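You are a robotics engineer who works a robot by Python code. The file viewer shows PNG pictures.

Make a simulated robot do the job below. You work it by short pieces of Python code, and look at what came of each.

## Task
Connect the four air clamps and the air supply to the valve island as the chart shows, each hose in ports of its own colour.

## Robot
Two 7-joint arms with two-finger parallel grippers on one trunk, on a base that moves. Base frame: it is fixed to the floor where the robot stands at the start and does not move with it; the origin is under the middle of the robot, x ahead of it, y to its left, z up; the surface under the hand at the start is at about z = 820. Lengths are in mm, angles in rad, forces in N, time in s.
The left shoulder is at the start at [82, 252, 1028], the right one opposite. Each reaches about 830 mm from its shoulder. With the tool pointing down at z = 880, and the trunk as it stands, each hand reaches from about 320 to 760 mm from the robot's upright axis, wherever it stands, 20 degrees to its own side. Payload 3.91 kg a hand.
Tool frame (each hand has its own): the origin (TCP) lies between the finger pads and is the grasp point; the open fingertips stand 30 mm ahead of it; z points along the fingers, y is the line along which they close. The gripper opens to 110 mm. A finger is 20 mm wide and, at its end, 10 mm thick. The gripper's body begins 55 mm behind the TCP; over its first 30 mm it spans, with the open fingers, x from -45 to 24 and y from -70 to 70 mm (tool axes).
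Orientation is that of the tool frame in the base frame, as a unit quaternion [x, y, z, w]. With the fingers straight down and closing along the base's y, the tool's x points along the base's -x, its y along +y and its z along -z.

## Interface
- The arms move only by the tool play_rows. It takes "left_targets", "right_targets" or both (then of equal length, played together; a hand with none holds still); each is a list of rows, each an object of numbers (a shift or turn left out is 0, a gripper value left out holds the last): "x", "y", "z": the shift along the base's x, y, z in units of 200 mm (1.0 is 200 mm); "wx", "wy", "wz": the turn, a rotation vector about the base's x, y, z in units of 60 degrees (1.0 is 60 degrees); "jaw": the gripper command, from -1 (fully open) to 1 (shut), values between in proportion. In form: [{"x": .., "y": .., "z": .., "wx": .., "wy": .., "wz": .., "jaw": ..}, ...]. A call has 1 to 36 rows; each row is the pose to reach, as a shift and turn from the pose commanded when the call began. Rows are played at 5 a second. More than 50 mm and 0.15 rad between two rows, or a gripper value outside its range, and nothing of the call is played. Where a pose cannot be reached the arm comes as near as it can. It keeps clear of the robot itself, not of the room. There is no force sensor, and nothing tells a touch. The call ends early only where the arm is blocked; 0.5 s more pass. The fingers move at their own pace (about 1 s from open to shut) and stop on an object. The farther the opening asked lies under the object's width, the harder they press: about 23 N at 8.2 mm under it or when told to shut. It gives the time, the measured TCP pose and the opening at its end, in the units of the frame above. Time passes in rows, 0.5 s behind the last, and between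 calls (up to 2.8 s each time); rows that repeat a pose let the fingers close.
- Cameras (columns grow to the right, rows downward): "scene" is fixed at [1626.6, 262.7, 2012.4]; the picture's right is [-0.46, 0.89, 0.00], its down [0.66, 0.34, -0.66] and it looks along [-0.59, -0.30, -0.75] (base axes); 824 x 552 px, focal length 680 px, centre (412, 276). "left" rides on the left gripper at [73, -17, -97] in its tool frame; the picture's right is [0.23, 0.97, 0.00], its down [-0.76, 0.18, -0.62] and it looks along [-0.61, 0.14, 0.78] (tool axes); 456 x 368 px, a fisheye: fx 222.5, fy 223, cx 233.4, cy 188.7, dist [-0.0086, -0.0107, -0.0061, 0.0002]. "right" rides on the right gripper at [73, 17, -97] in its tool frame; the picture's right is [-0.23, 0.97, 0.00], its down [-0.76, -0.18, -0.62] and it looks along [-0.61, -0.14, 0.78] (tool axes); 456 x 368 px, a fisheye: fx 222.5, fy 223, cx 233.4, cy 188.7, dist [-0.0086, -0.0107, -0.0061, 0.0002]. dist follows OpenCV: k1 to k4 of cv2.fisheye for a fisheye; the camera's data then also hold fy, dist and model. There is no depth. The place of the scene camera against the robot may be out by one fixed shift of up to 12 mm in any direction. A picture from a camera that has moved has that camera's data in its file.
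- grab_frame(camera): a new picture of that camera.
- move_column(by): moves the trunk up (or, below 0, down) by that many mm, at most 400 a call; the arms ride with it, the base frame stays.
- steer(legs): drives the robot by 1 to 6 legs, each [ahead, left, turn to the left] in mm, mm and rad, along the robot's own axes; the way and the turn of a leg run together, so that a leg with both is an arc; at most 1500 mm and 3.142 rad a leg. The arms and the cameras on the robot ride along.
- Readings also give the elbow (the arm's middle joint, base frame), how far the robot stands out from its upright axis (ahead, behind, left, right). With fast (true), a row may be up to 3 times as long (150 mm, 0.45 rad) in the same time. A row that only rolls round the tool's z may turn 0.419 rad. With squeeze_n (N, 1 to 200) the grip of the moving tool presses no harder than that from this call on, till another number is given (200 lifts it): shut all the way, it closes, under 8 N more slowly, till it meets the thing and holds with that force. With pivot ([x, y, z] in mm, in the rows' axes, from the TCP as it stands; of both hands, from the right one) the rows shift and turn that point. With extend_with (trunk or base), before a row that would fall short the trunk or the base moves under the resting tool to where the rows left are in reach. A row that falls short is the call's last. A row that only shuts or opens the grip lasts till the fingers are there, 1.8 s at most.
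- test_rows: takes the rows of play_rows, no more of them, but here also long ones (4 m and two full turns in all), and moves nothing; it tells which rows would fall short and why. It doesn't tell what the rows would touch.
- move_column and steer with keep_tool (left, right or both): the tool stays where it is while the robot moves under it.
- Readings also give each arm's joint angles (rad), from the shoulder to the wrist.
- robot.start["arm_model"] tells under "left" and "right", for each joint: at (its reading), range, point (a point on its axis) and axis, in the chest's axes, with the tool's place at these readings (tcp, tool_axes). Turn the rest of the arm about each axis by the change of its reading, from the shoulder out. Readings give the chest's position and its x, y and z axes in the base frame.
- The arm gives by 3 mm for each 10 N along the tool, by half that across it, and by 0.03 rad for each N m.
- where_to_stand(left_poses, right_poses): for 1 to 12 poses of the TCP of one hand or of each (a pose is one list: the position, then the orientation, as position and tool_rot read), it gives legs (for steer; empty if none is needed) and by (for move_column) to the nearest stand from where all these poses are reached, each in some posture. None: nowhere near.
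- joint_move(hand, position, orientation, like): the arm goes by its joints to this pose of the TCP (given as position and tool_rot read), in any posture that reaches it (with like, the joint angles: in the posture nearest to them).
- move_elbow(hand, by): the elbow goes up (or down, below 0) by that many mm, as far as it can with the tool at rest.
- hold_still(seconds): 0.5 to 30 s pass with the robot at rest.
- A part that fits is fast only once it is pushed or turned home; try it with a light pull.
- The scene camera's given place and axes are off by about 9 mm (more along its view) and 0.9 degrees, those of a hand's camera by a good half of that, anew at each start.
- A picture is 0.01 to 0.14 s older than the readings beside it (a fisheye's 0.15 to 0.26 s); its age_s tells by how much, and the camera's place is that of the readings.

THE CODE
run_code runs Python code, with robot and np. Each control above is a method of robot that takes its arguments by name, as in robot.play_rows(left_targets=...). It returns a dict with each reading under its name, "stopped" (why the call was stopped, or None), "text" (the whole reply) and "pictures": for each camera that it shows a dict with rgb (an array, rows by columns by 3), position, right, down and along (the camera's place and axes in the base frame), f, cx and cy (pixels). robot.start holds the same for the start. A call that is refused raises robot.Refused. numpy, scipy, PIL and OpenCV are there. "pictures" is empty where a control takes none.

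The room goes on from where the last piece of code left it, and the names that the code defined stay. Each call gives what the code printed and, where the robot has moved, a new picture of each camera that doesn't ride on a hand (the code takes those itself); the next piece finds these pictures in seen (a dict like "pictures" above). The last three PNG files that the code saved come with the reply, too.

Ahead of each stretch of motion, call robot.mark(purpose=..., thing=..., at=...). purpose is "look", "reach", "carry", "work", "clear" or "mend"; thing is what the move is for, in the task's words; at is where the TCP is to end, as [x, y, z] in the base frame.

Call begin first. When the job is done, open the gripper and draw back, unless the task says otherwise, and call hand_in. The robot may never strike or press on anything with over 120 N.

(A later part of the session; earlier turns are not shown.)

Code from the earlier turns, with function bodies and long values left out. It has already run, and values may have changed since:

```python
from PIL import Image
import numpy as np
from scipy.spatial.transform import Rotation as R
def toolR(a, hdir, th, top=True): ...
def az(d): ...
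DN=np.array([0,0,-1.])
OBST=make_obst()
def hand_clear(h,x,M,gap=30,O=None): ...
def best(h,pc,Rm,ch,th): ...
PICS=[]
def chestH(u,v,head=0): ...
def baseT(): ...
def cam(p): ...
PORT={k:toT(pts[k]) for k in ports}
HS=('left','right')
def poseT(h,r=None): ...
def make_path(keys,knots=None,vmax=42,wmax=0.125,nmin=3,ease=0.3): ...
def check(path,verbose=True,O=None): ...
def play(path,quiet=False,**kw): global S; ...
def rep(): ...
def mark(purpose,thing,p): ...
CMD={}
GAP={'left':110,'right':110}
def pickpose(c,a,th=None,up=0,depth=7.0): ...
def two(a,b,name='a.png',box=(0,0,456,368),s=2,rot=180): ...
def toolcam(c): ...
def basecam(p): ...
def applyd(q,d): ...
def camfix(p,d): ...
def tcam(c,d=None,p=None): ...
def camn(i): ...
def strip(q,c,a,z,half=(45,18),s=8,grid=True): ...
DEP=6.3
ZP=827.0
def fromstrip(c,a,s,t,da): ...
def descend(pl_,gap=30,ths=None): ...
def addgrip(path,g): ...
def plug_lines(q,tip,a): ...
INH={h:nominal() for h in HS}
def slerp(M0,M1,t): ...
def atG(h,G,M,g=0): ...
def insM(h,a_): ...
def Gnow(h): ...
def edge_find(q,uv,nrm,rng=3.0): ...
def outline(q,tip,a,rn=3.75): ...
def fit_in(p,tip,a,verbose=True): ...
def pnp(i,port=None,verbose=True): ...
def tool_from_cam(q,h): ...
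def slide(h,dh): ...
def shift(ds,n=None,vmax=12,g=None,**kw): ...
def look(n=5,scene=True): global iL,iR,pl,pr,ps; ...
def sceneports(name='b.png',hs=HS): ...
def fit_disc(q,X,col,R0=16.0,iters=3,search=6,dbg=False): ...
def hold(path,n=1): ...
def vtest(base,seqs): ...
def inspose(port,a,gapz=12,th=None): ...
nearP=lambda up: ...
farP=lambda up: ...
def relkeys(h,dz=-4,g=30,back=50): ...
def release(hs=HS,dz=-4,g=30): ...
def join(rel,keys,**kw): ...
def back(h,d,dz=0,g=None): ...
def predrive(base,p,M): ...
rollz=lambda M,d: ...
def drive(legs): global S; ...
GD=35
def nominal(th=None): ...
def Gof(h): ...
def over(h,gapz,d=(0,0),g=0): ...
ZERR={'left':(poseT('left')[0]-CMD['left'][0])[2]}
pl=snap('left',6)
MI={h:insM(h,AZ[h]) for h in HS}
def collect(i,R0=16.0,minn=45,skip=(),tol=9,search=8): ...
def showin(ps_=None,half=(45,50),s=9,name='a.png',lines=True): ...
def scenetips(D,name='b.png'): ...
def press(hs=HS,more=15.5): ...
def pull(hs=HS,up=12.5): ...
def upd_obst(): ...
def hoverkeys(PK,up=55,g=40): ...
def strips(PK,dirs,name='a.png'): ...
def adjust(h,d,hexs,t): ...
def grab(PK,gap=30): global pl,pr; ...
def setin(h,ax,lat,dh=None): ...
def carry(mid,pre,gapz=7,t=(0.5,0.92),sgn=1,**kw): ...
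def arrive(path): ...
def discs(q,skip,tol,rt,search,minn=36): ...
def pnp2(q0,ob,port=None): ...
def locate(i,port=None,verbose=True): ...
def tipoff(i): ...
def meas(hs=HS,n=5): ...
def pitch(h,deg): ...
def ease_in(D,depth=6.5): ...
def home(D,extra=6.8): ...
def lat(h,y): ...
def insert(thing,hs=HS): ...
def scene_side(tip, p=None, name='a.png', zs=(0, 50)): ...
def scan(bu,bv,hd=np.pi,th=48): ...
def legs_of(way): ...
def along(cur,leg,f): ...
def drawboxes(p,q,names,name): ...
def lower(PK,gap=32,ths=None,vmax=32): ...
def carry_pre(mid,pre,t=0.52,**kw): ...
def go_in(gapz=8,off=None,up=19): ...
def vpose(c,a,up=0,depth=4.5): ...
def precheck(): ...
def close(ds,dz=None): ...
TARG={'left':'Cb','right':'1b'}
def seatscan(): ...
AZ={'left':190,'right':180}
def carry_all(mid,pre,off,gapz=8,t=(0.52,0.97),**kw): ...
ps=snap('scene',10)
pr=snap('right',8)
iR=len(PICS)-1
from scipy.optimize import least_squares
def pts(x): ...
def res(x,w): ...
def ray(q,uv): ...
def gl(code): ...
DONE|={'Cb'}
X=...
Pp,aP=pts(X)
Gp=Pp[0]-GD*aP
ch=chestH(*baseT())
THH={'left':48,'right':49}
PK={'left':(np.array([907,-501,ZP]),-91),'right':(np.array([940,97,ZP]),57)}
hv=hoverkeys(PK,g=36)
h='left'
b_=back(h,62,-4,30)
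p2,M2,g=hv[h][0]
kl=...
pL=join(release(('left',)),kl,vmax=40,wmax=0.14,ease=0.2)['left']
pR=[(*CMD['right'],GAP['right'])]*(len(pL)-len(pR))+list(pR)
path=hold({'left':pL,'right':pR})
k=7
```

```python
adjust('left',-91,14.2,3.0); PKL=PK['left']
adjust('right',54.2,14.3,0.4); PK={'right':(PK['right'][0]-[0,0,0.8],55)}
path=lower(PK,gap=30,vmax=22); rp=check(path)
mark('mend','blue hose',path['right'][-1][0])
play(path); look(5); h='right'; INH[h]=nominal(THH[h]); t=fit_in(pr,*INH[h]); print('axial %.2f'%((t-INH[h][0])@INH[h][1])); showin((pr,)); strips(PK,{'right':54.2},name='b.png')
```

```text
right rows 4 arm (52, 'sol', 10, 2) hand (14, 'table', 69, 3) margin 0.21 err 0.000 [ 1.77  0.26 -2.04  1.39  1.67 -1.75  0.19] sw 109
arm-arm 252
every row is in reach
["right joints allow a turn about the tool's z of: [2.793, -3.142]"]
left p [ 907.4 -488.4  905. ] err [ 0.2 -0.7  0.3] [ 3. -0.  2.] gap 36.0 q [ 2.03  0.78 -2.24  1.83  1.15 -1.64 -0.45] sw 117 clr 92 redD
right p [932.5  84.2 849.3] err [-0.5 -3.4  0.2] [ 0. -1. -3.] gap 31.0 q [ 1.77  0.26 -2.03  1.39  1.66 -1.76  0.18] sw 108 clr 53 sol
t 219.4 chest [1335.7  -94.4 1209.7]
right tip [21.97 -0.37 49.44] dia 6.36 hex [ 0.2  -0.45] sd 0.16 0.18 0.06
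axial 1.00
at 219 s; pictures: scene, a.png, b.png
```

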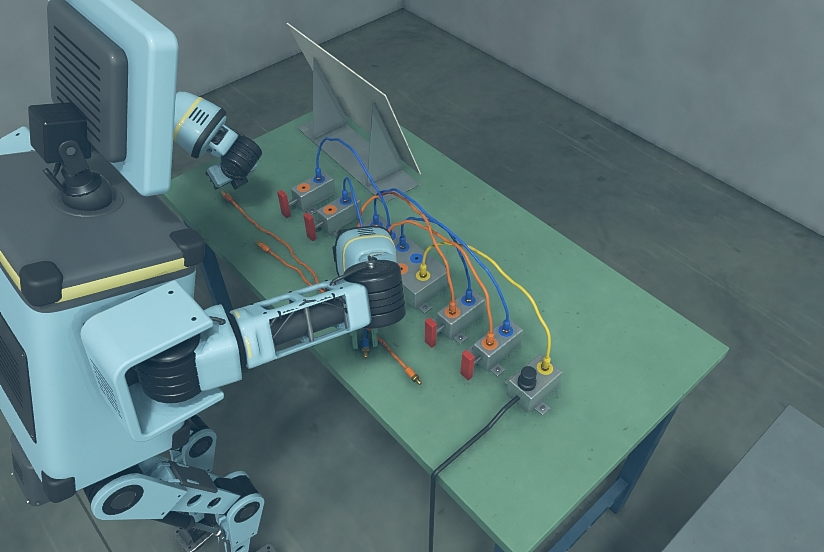

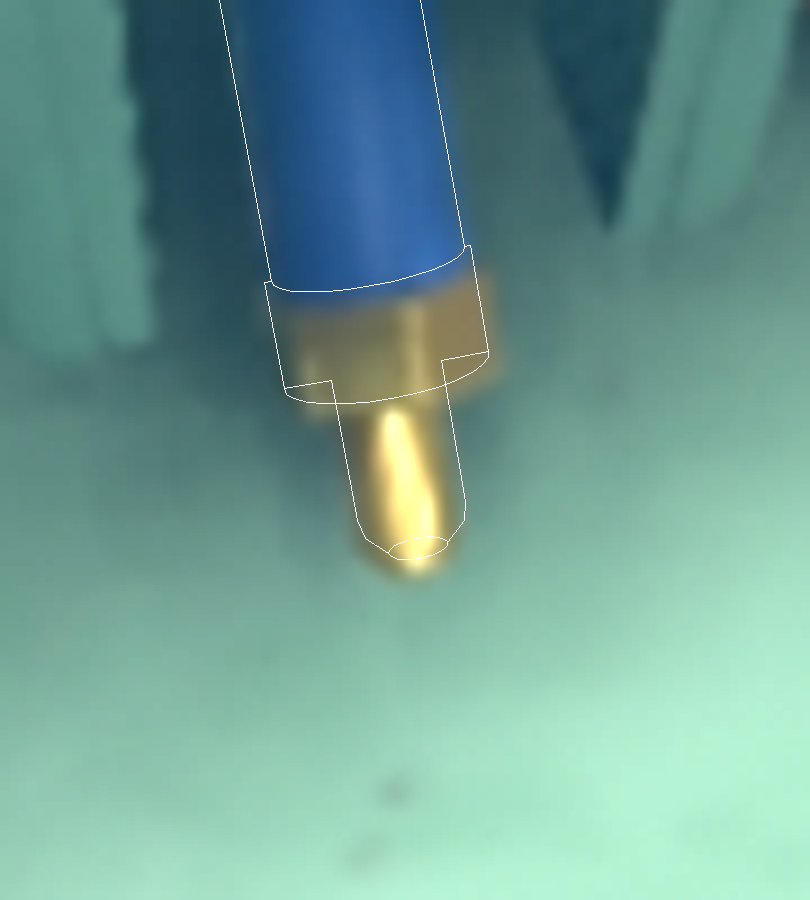

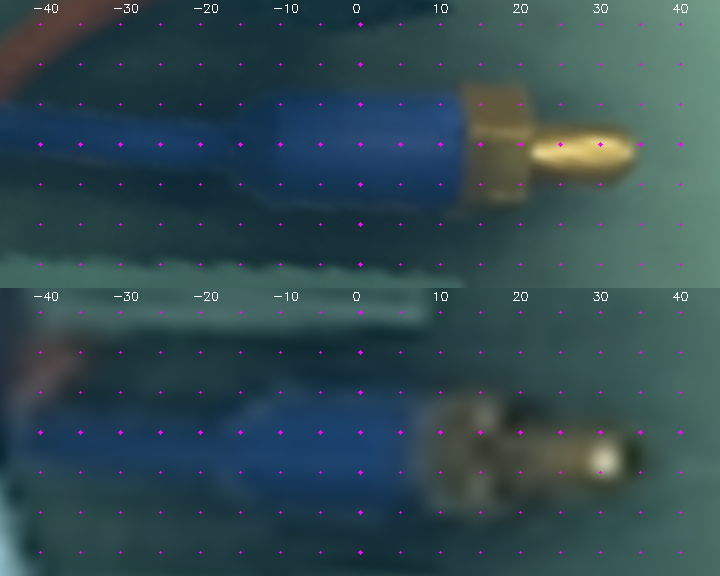

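```python
p,M=CMD['right']; play({'right':[(p,M,0),(p,M,0)]}); look(5)
h='right'; ZERR[h]=poseT(h)[0][2]-CMD[h][0][2]-0.8; t0,a_=nominal(THH[h]); t=fit_in(pr,t0,a_); print('axial %.2f zerr %.2f'%((t-t0)@a_,ZERR[h]))
setin(h,(t-t0)@a_,-0.35); showin((pr,))
TARG['right']='1b'; AZ['right']=180; MI[h]=insM(h,180)
M0_=CMD[h][1]; G0=Gnow(h); print(G0, np.degrees(R.from_matrix(MI[h]@M0_.T).magnitude()))
keys={h:[atG(h,G0+[-3,-4,25],slerp(M0_,MI[h],0.08)),atG(h,(895,60,925),slerp(M0_,MI[h],0.55)),atG(h,(812,19,940),MI[h])]}
path=hold(make_path(keys,vmax=36,wmax=0.135,ease=0.15)); rp=check(path)
for p,M,g in path[h][::2]: print((p+M@Gof(h)).round(),(M@INH[h][1]).round(2),M[:,2].round(2),int(np.linalg.norm(p+M@Gof(h)-PORT['Cb']-[0,0,21])))
```

```text
["right joints allow a turn about the tool's z of: [2.793, -3.142]"]
left p [ 907.5 -488.5  904.6] err [ 0.2 -0.8 -0.1] [ 3. -0.  2.] gap 36.0 q [ 2.03  0.78 -2.24  1.83  1.15 -1.64 -0.45] sw 117 clr 92 redD
right p [932.2  83.7 849.3] err [-0.7 -3.9  0.2] [ 5. -3.  2.] gap 12.9 q [ 1.76  0.26 -2.03  1.38  1.66 -1.77  0.18] sw 109 clr 52 sol
t 220.2 chest [1335.6  -94.5 1209.6]
right tip [22.44 -0.75 49.85] dia 6.35 hex [ 0.16 -0.48] sd 0.15 0.3 0.15
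axial 1.62 zerr -0.60
[941.03446889  99.64315944 826.62131439] 102.31063758959293
right rows 16 arm (66, 'sol', 10, 0) hand (24, 'table', 83, 0) margin 0.26 err 0.000 [ 1.8   0.57 -1.85  2.04  0.45 -1.36  1.73] sw 97
arm-arm 258
every row is in reach
[940.  98. 836.] [ 0.59  0.81 -0.04] [ 0.36  0.51 -0.78] 412
[933.  90. 870.] [ 0.64  0.73 -0.24] [ 0.24  0.4  -0.89] 398
[921.  79. 899.] [ 0.64  0.62 -0.45] [ 0.08  0.28 -0.96] 382
[905.  67. 919.] [ 0.58  0.49 -0.65] [-0.11  0.17 -0.98] 364
[887.  55. 927.] [ 0.47  0.35 -0.81] [-0.3   0.08 -0.95] 345
[862.  42. 932.] [ 0.32  0.2  -0.93] [-0.49  0.03 -0.87] 322
[831.  28. 937.] [ 0.13  0.07 -0.99] [-0.66 -0.   -0.75] 298
[812.  19. 940.] [ 0. -0. -1.] [-0.75 -0.   -0.66] 284
at 220 s; pictures: scene, a.png
```

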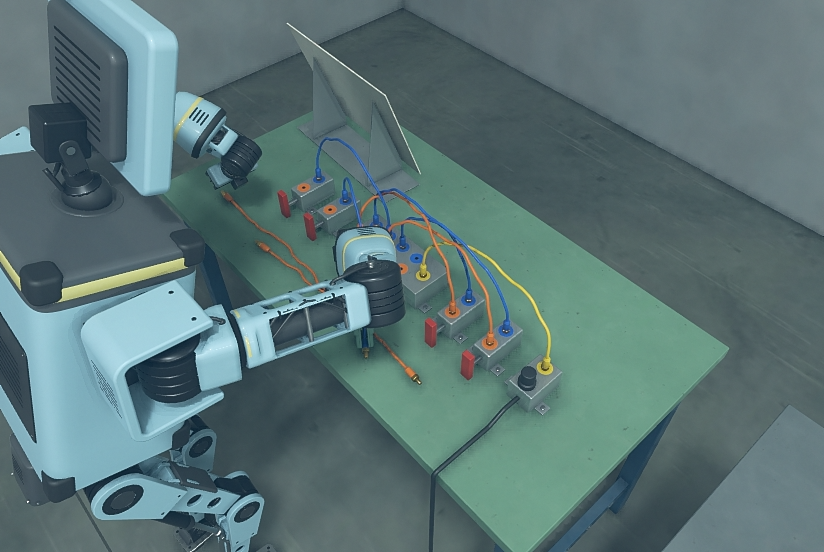

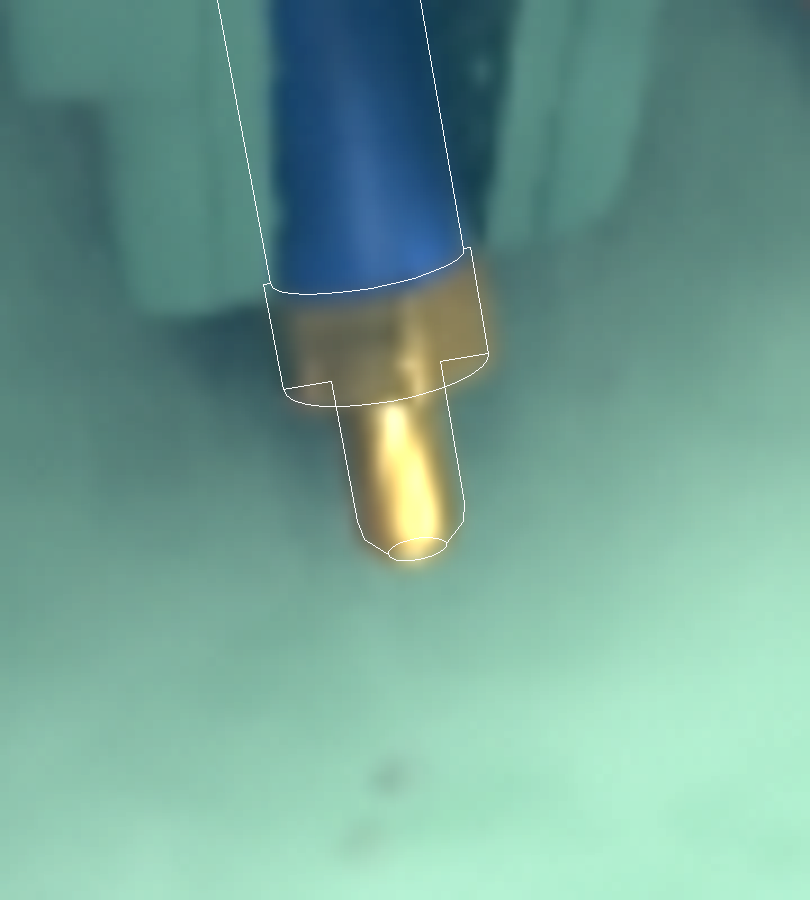

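```python
mark('carry','blue hose, valve 1 to clamp C',over('right',8)[0])
play(path); look(5); two(pl,pr,'b.png'); showin((pr,)); print('model',INH['right'][0].round(2)); t=fit_in(pr,*INH['right']); tipoff(iR)
Image.fromarray(ps['rgb']).crop((230,100,560,380)).resize((1320,1120),Image.LANCZOS).save('c.png')
```

```text
["right joints allow a turn about the tool's z of: [2.793, -5.411]"]
left p [ 907.3 -488.4  904.9] err [ 0.1 -0.7  0.2] [ 3. -0.  2.] gap 36.0 q [ 2.04  0.79 -2.24  1.84  1.15 -1.64 -0.45] sw 117 clr 92 redD
right p [837.   16.9 953.2] err [ 2.6 -1.8 -1.3] [ 1.  2. -2.] gap 12.9 q [ 1.83  0.56 -1.88  2.05  0.46 -1.36  1.76] sw 99 clr 163 sol
t 223.9 chest [1335.3  -94.3 1207.9]
model [22.59 -0.29 49.42]
right tip [22.53 -0.22 49.37] dia 7.35 hex [0.51 0.35] sd 0.11 0.09 0.06
 pnp ['3o', '1o'] [ 0.13 -0.68 -1.3 ] [ 2.   2.  -2.8] res 0.03
right 1b tip-port [93.29  0.04 29.41] axis [ 0.     0.003 -1.   ] tcp-cmd [ 3.07 -2.54 -1.94]
at 224 s; pictures: scene, b.png, a.png, c.png
```

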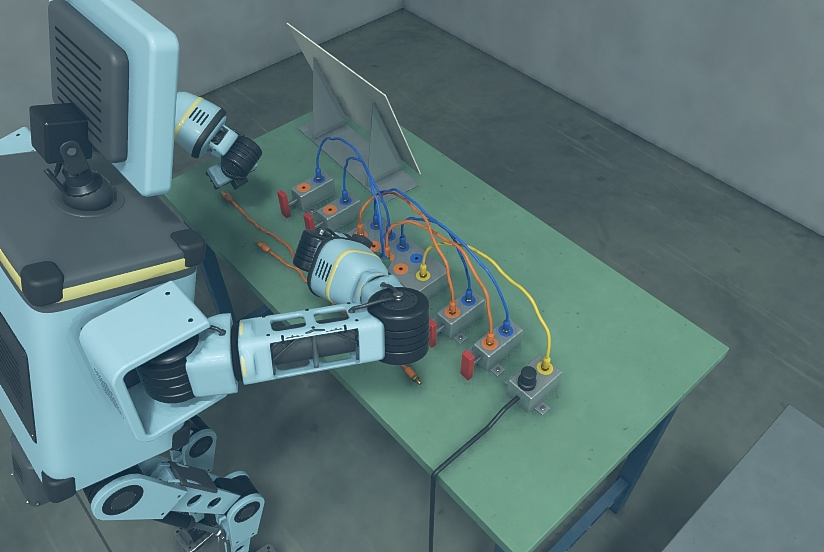

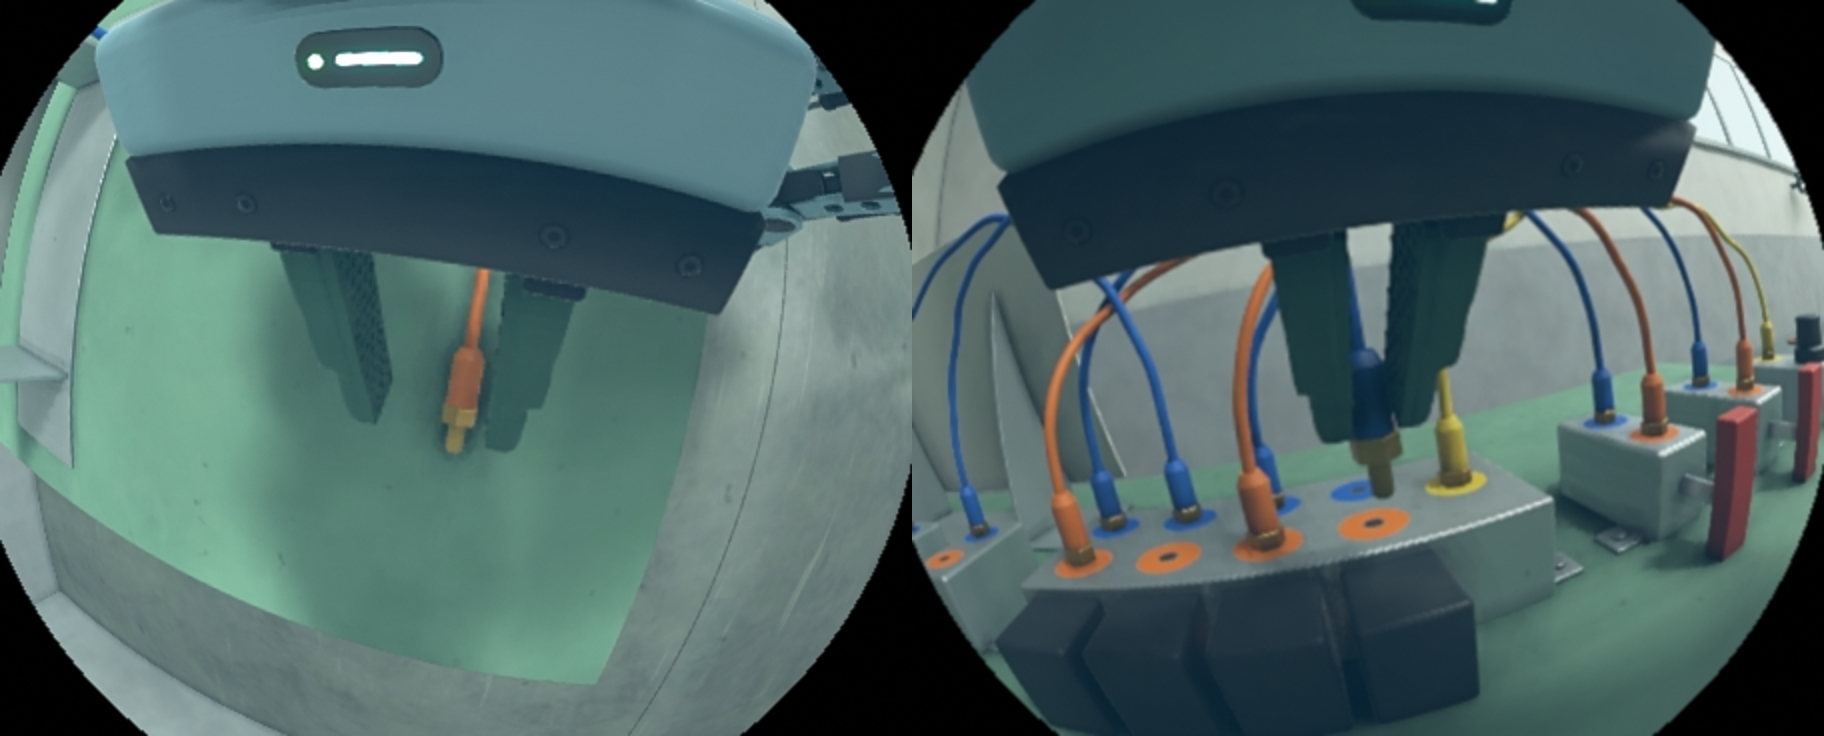

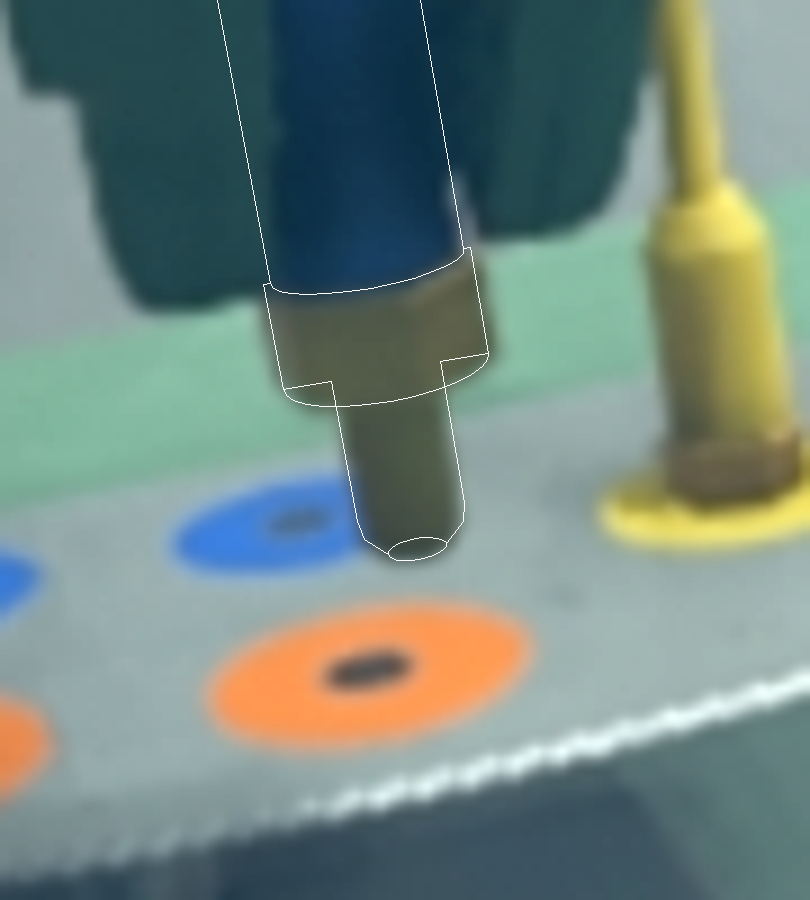

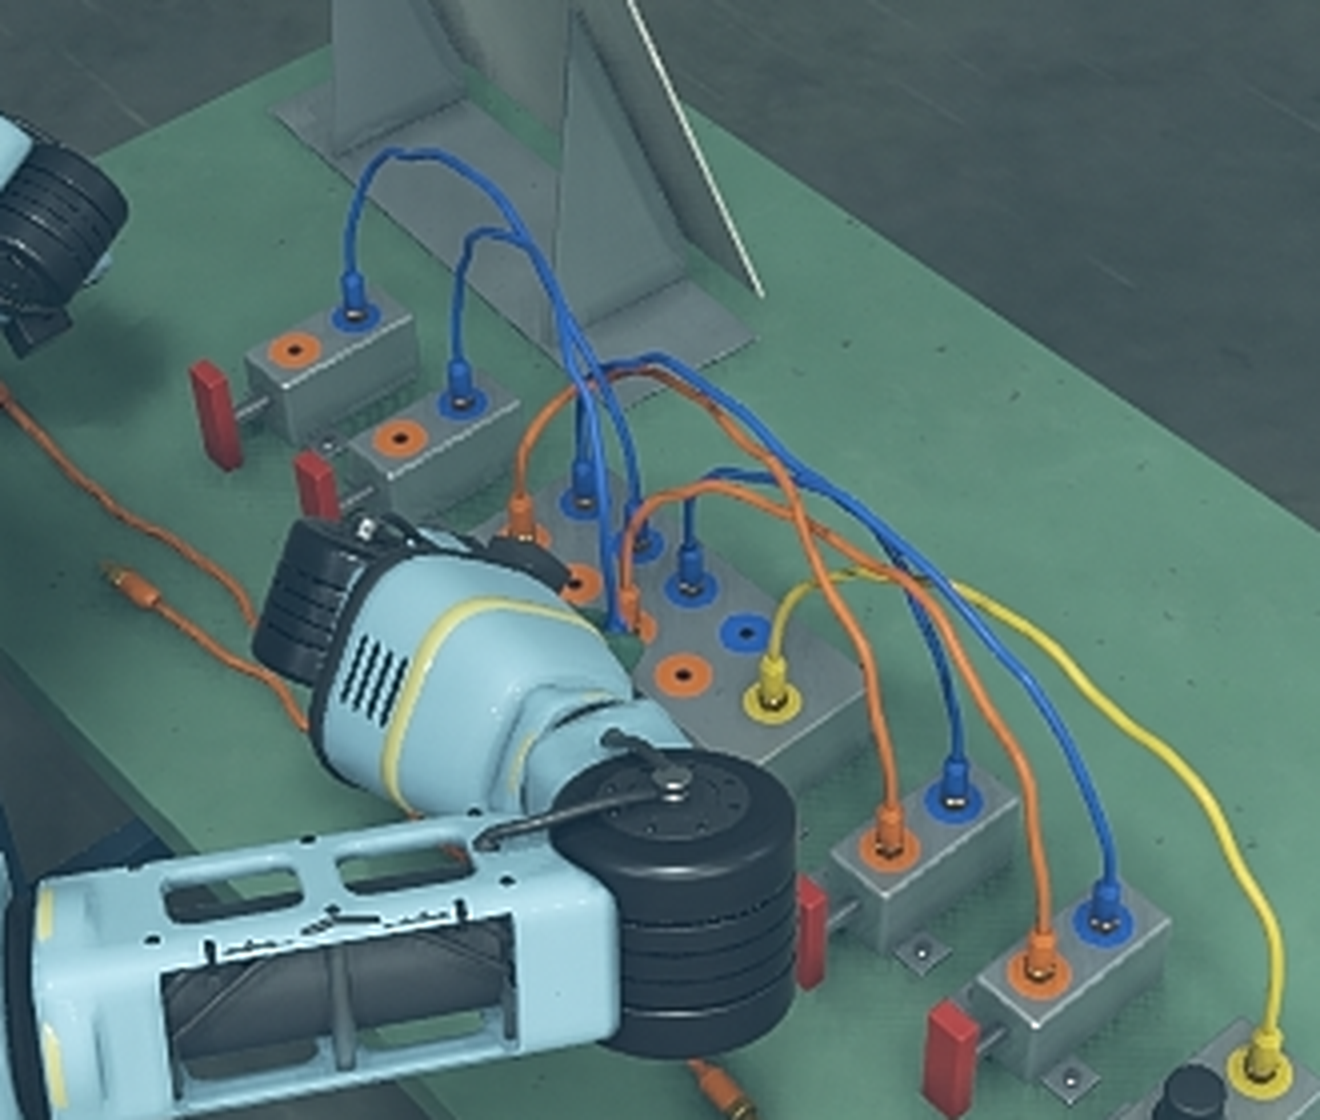

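```python
h='right'; d=np.array([-2.5,1.8]); keys={h:[over(h,18,d+[10,0]),over(h,9,d)]}
path=hold(make_path(keys,vmax=17,ease=0.25)); check(path)
play(path); D=meas(('right',)); showin((pr,)); two(pl,pr,'c.png'); print('model',INH['right'][0].round(2)); t=fit_in(pr,*INH['right'])
Image.fromarray(ps['rgb']).crop((230,100,560,380)).resize((1320,1120),Image.LANCZOS).save('b.png')
```

```text
right rows 9 arm (99, 'plug2o', 10, 7) hand (22, 'plugIy', 70, 8) margin 0.49 err 0.000 [ 1.78  0.47 -1.84  1.66  0.51 -1.12  1.6 ] sw 99
arm-arm 262
every row is in reach
["right joints allow a turn about the tool's z of: [2.793, -5.236]"]
left p [ 907.3 -488.3  904.7] err [ 0.  -0.6  0. ] [ 3. -0.  2.] gap 36.0 q [ 2.03  0.78 -2.24  1.83  1.15 -1.64 -0.45] sw 117 clr 93 redD
right p [742.3  17.1 930.6] err [ 0.5 -1.  -1.5] [ 2.  2. -0.] gap 12.9 q [ 1.8   0.46 -1.87  1.66  0.51 -1.11  1.62] sw 100 clr 100 plug2o
t 225.8 chest [1337.   -96.1 1209.4]
 pnp ['1b', '3o', '1o'] [ 0.53  1.25 -3.52] [0.9 0.6 1.8] res 0.01
right 1b tip-port [ 0.85 -0.05  9.85] axis [-0.002 -0.    -1.   ] tcp-cmd [ 3.46 -1.85  0.8 ]
model [22.59 -0.29 49.42]
right tip [22.55 -0.17 49.39] dia 7.50 hex [0.54 0.29] sd 0.11 0.06 0.05
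at 226 s; pictures: scene, a.png, c.png, b.png
```

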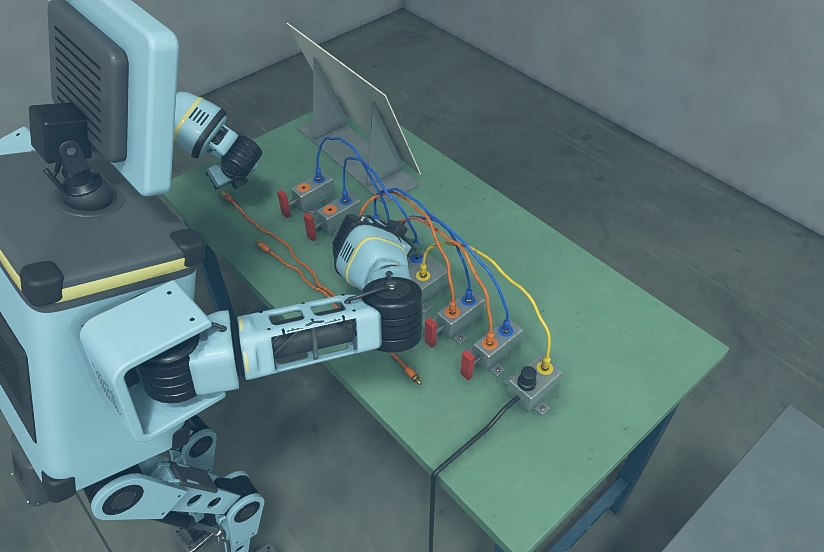

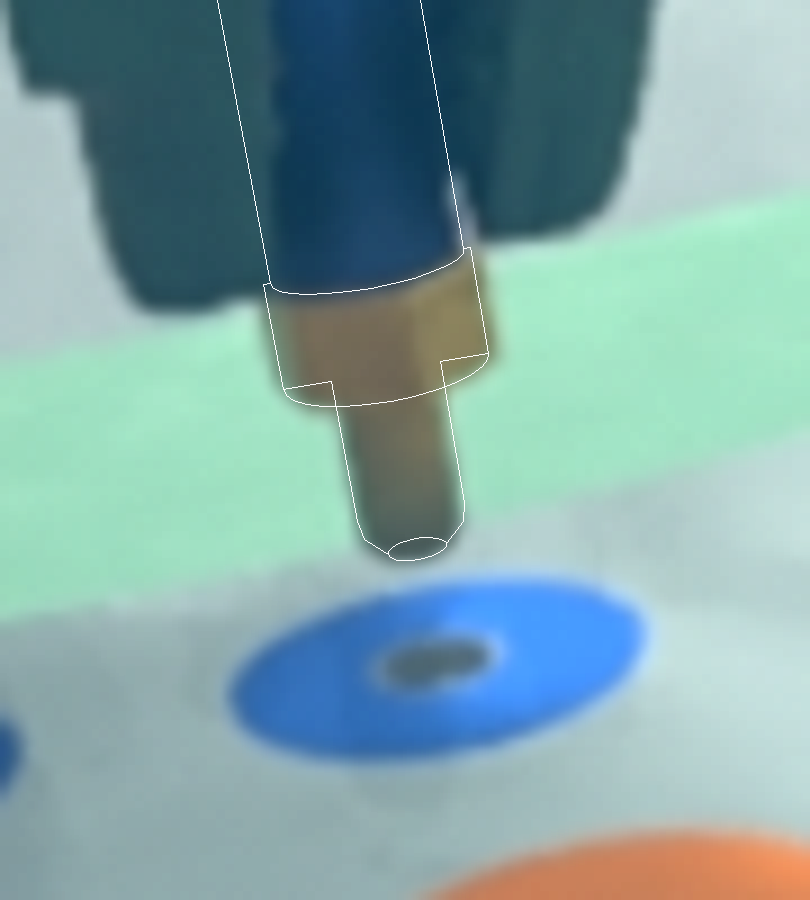

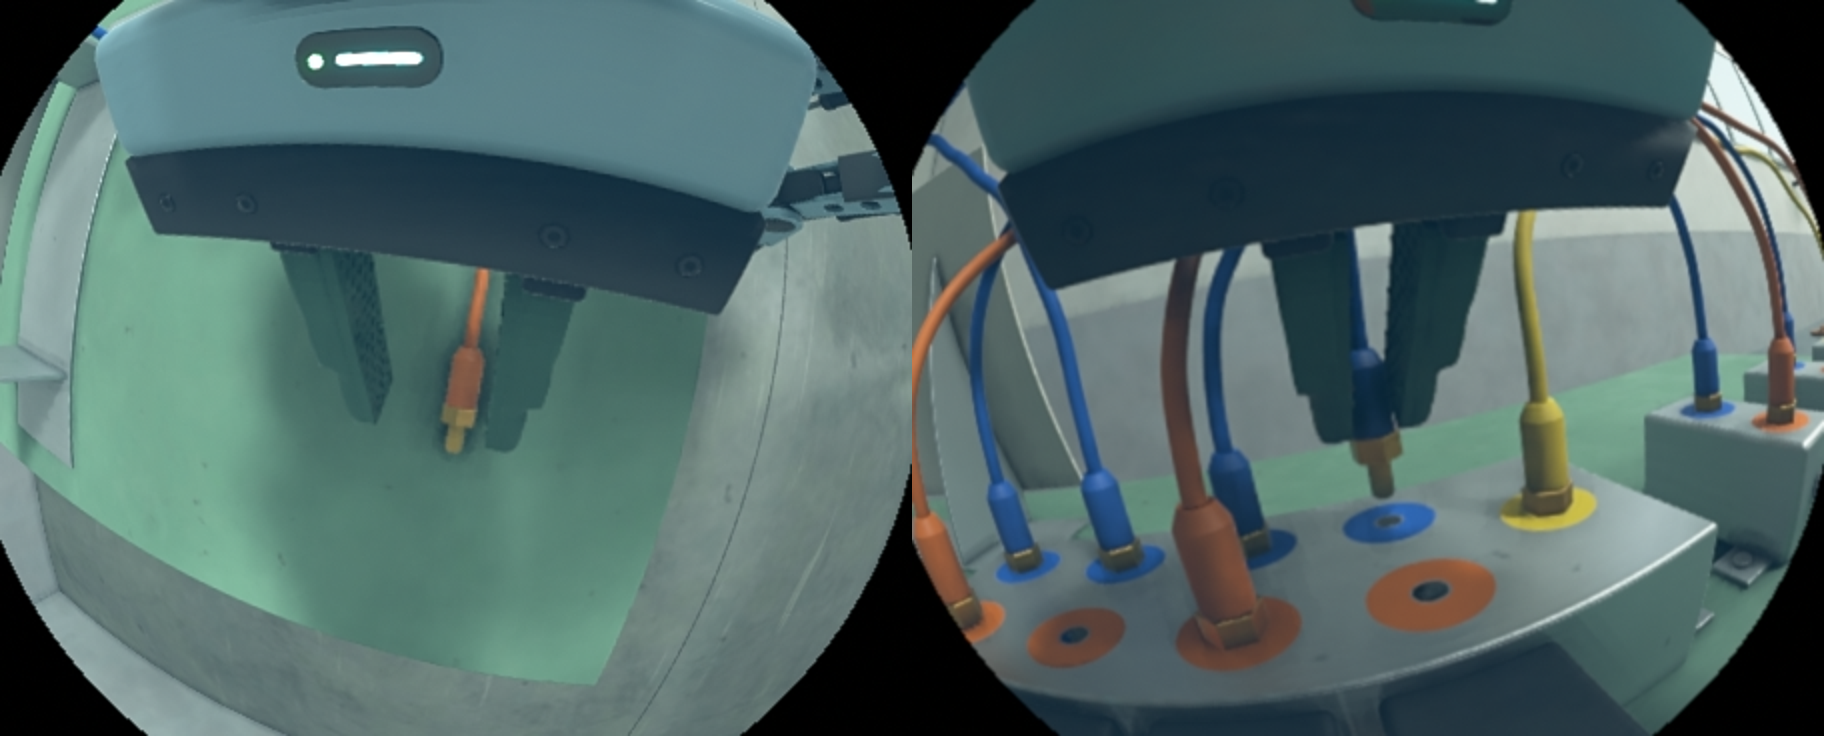

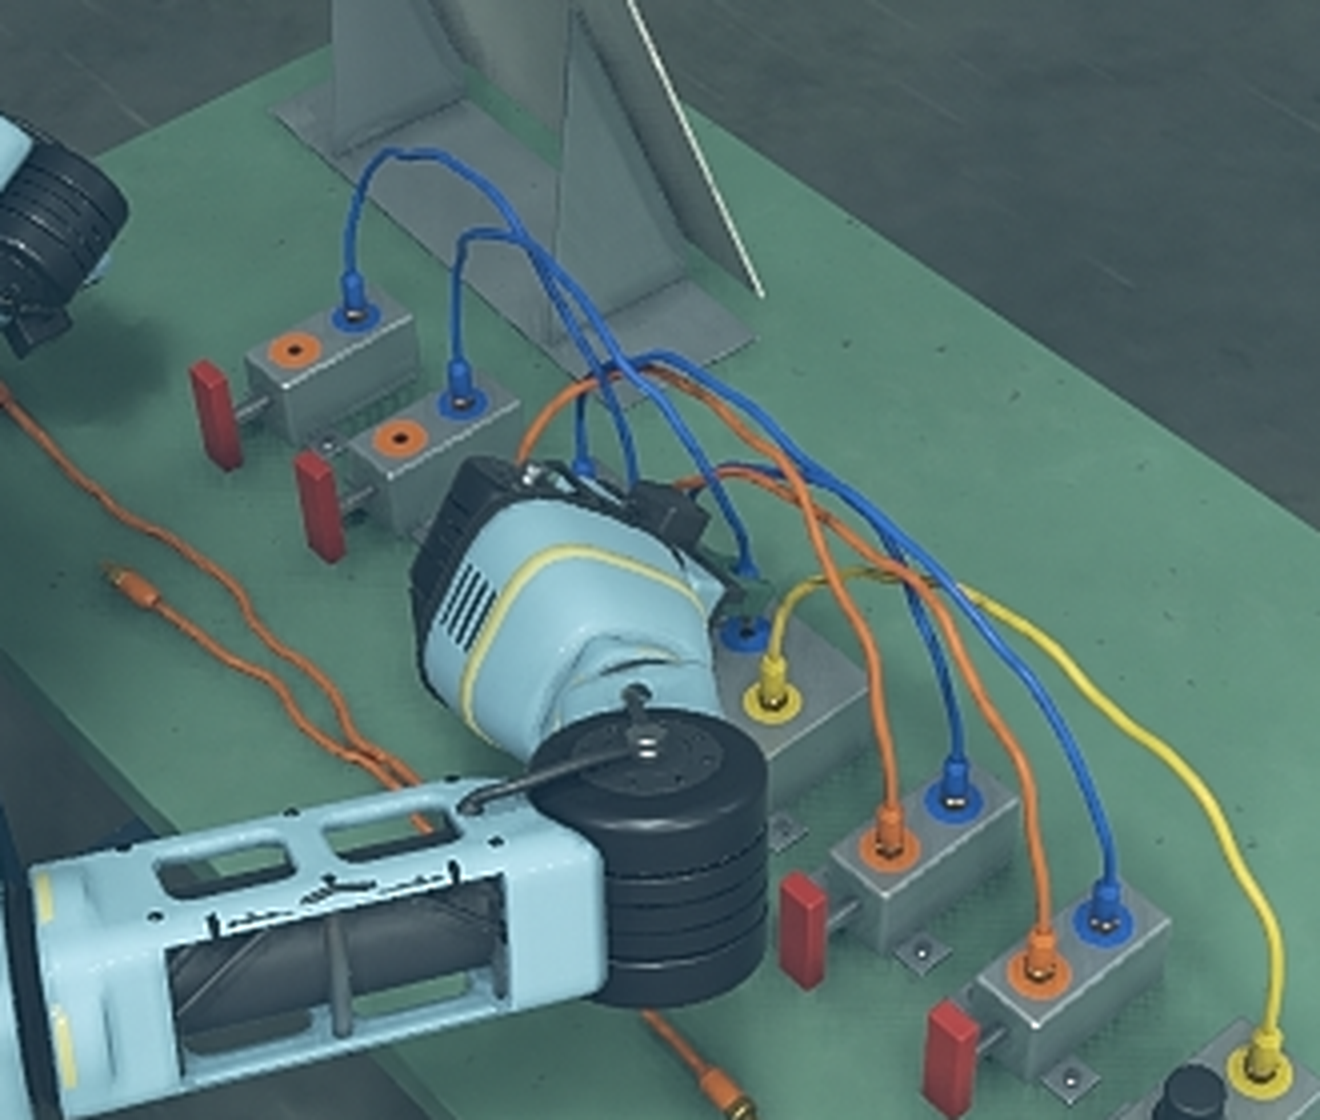

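```python
D=insert('blue hose, valve 1',hs=('right',))
```

```text
pnp ['1b', '3o', '1o'] [ 0.53  1.25 -3.52] [0.9 0.6 1.8] res 0.01
right 1b tip-port [ 0.85 -0.05  9.85] axis [-0.002 -0.    -1.   ] tcp-cmd [ 3.46 -1.85  0.8 ]
["right joints allow a turn about the tool's z of: [2.793, -5.236]"]
 pnp ['1b', '3o', '1o'] [-0.17  0.3  -2.88] [-1.8  2.3  0.9] res 0.05
right 1b tip-port [-0.8   0.23 -5.64] axis [-0.004  0.001 -1.   ] tcp-cmd [ 2.72 -1.71  1.63]
["right joints allow a turn about the tool's z of: [2.793, -5.236]"]
 pnp ['1b', '3o', '1o'] [-0.15 -1.81 -1.5 ] [1.1 2.8 0.4] res 0.08
right 1b tip-port [ -1.1    0.25 -14.25] axis [-0.014  0.002 -1.   ] tcp-cmd [ 2.96 -1.74  7.94]
left p [ 908.7 -488.4  905.5] err [ 1.5 -0.7  0.8] [1. 2. 4.] gap 36.0 q [ 2.03  0.78 -2.24  1.83  1.15 -1.64 -0.45] sw 117 clr 94 redD
right p [742.1  17.4 910.8] err [ 1.2 -0.7 10.2] [ 2. 14. -4.] gap 12.9 q [ 1.76  0.44 -1.89  1.62  0.45 -1.08  1.66] sw 101 clr 82 plug2o
t 228.4 chest [1338.4  -95.4 1210.2]
["right joints allow a turn about the tool's z of: [2.793, -5.236]"]
 pnp ['1b', '3o', '1o'] [ 0.01 -1.83 -1.26] [-4.   1.9  0.7] res 0.18
right 1b tip-port [ -1.09   0.34 -14.61] axis [ 0.004  0.002 -1.   ] tcp-cmd [ 2.07 -1.65 -6.71]
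left p [ 906.7 -487.8  905.3] err [-0.6 -0.1  0.6] [-0. -0.  3.] gap 36.0 q [ 2.03  0.79 -2.24  1.83  1.15 -1.64 -0.45] sw 117 clr 92 redD
right p [742.7  17.7 910.4] err [ 1.8 -0.4 -4.9] [ 3. -8. -2.] gap 12.7 q [ 1.76  0.45 -1.88  1.62  0.49 -1.08  1.63] sw 100 clr 83 plug2o
t 229.3 chest [1335.8  -95.  1209. ]
at 229 s; pictures: scene, c.png, b.png, a.png
```

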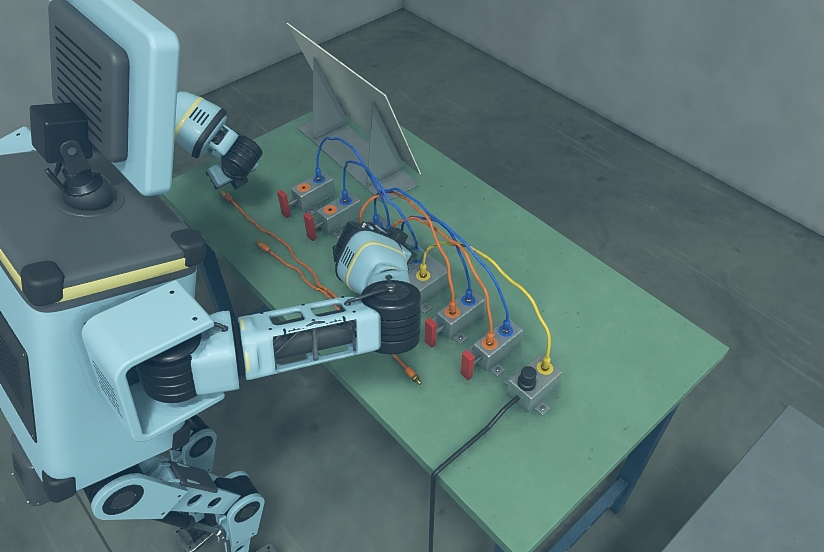

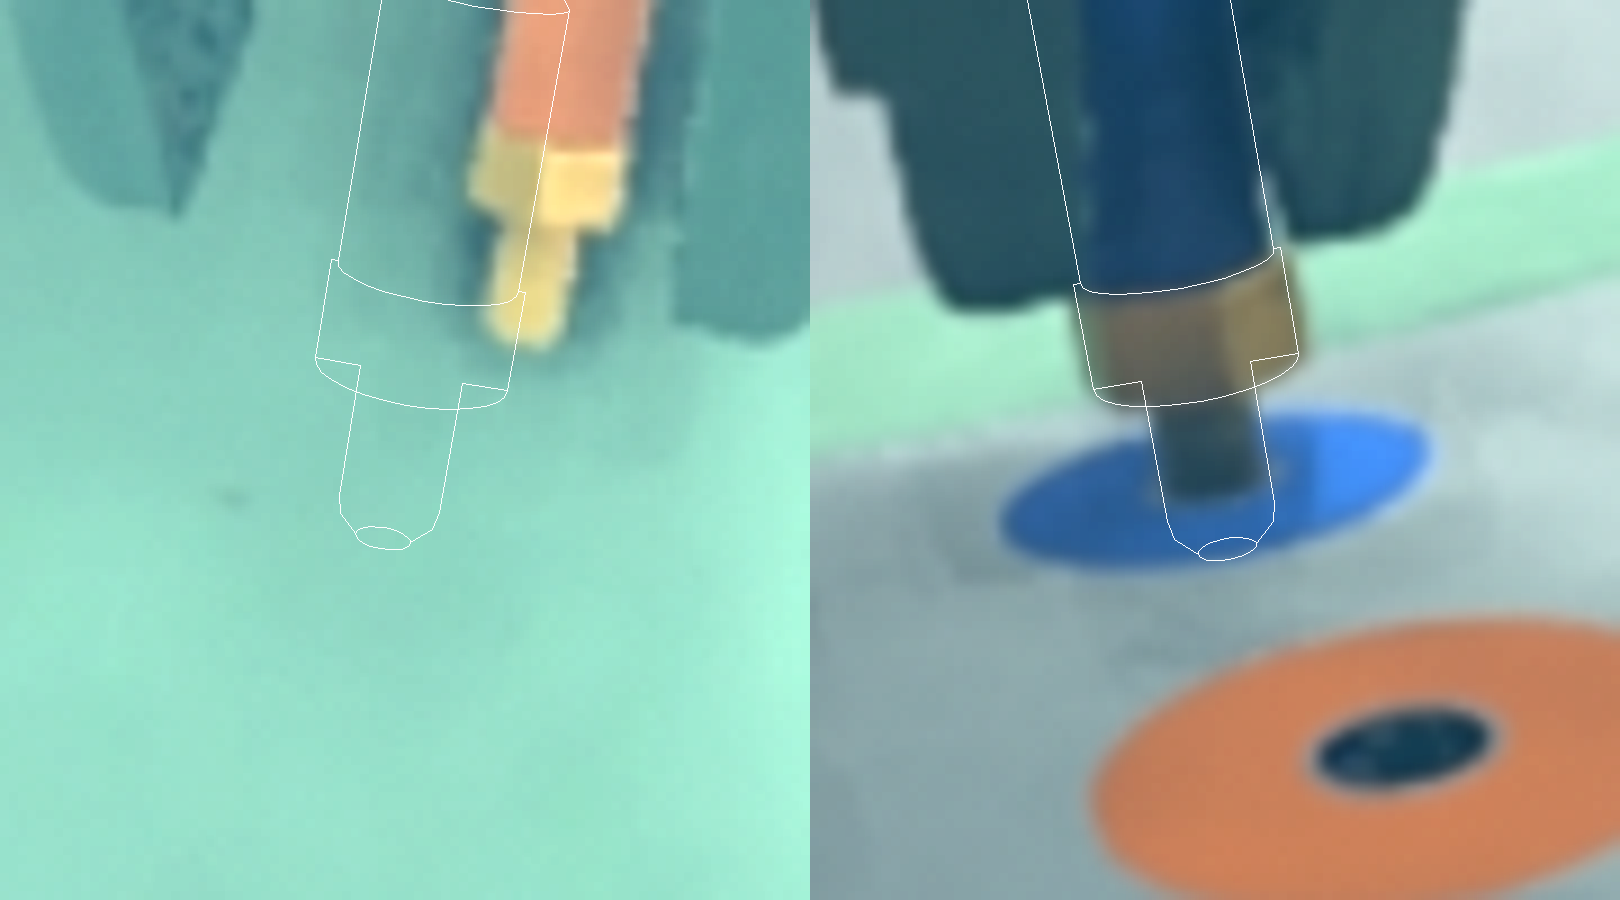

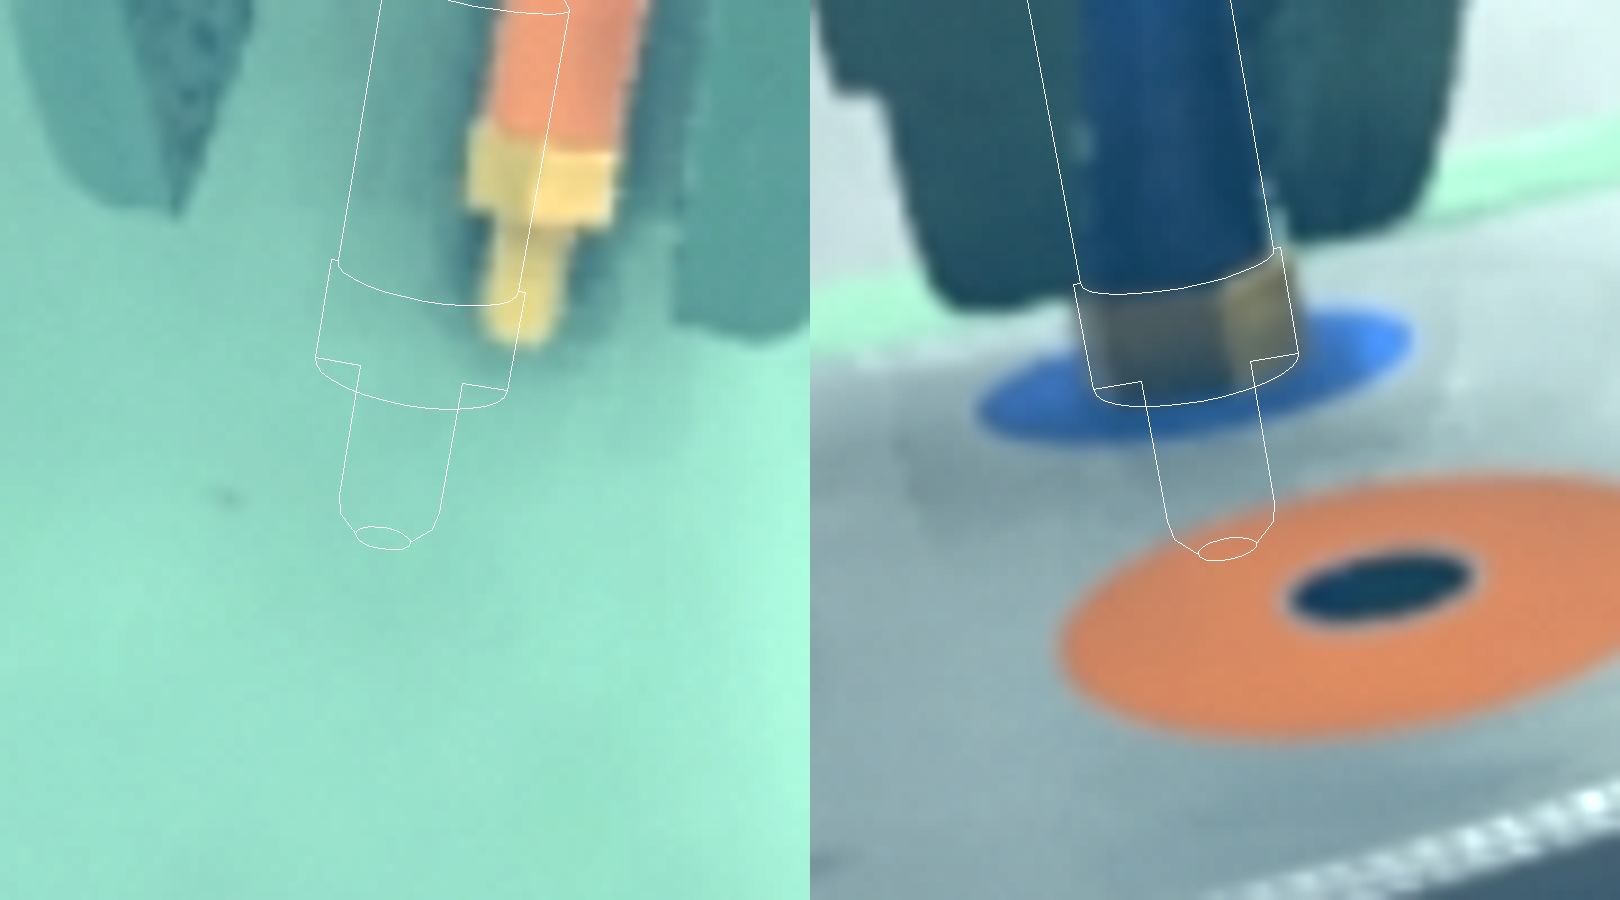

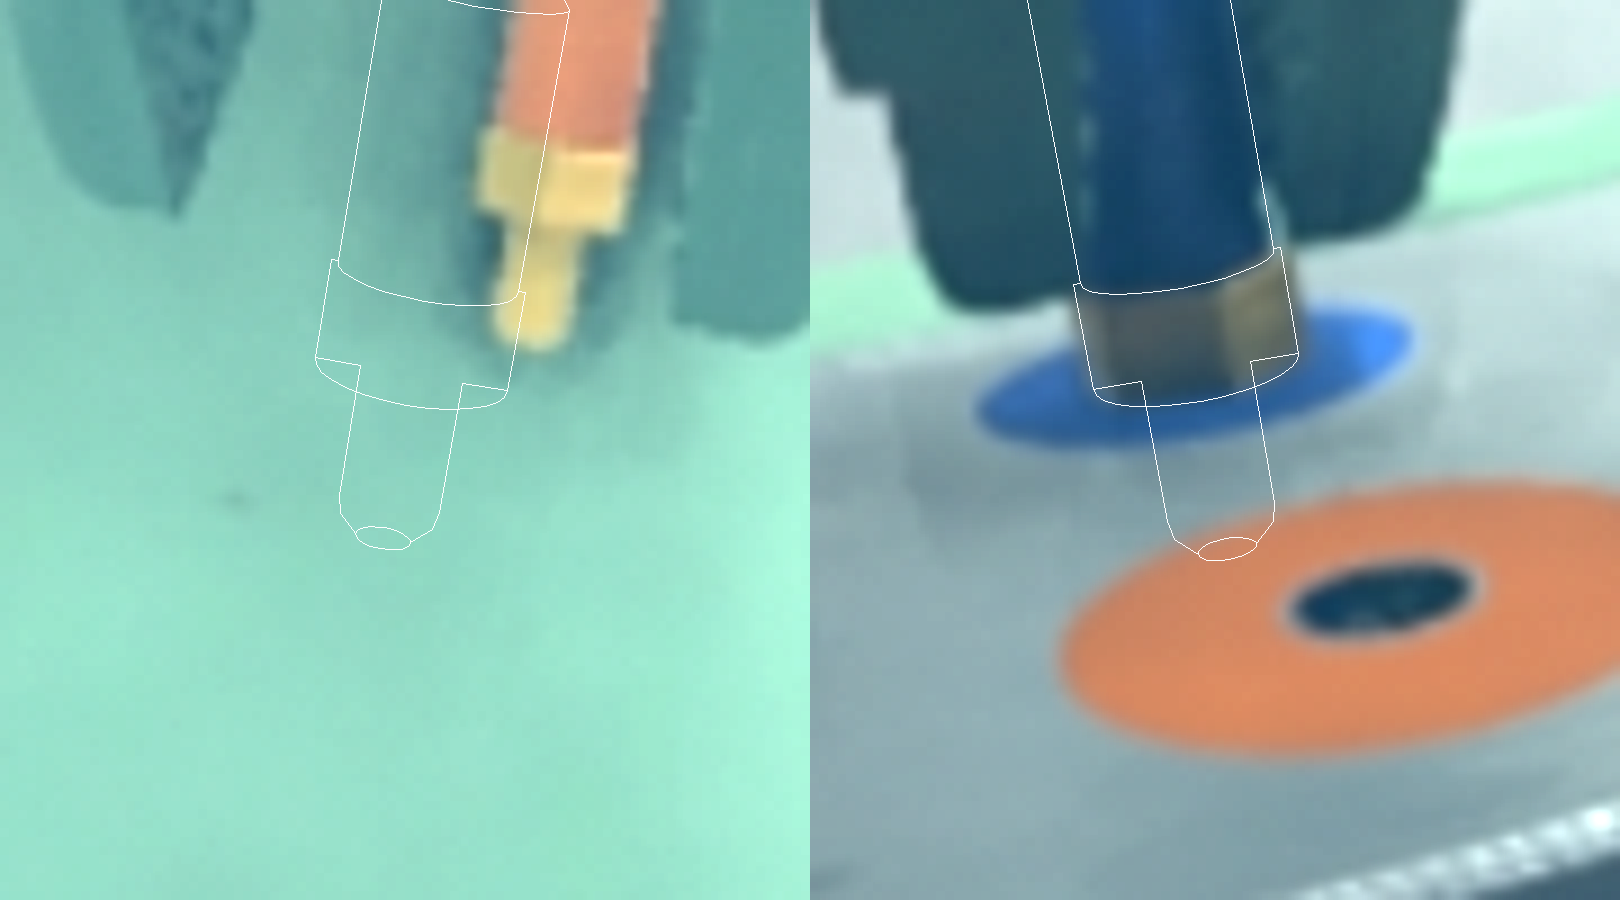

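```python
DONE|={'1b'}; upd_obst()
idx=[i for i,p in enumerate(PICS) if p['cam']=='right' and abs(cam(p)['position'][2]-1095)<25 and abs(cam(p)['position'][1]-100)<40 and cam(p)['position'][0]>850]
print(idx,[cam(PICS[i])['position'].round() for i in idx])
q_=cam(PICS[idx[-1]])
Image.fromarray(np.vstack([strip(q_,(910,0),90,ZP,half=(80,40),s=8),strip(q_,(920.7,214.5),92,ZP,half=(80,20),s=8)])).save('a.png')
```

```text
[197, 200, 202, 205, 208, 211] [array([ 946.,  101., 1088.]), array([ 946.,  101., 1088.]), array([ 946.,  101., 1088.]), array([ 946.,  101., 1088.]), array([ 948.,  102., 1088.]), array([ 946.,  102., 1089.])]
at 229 s; pictures: a.png
```

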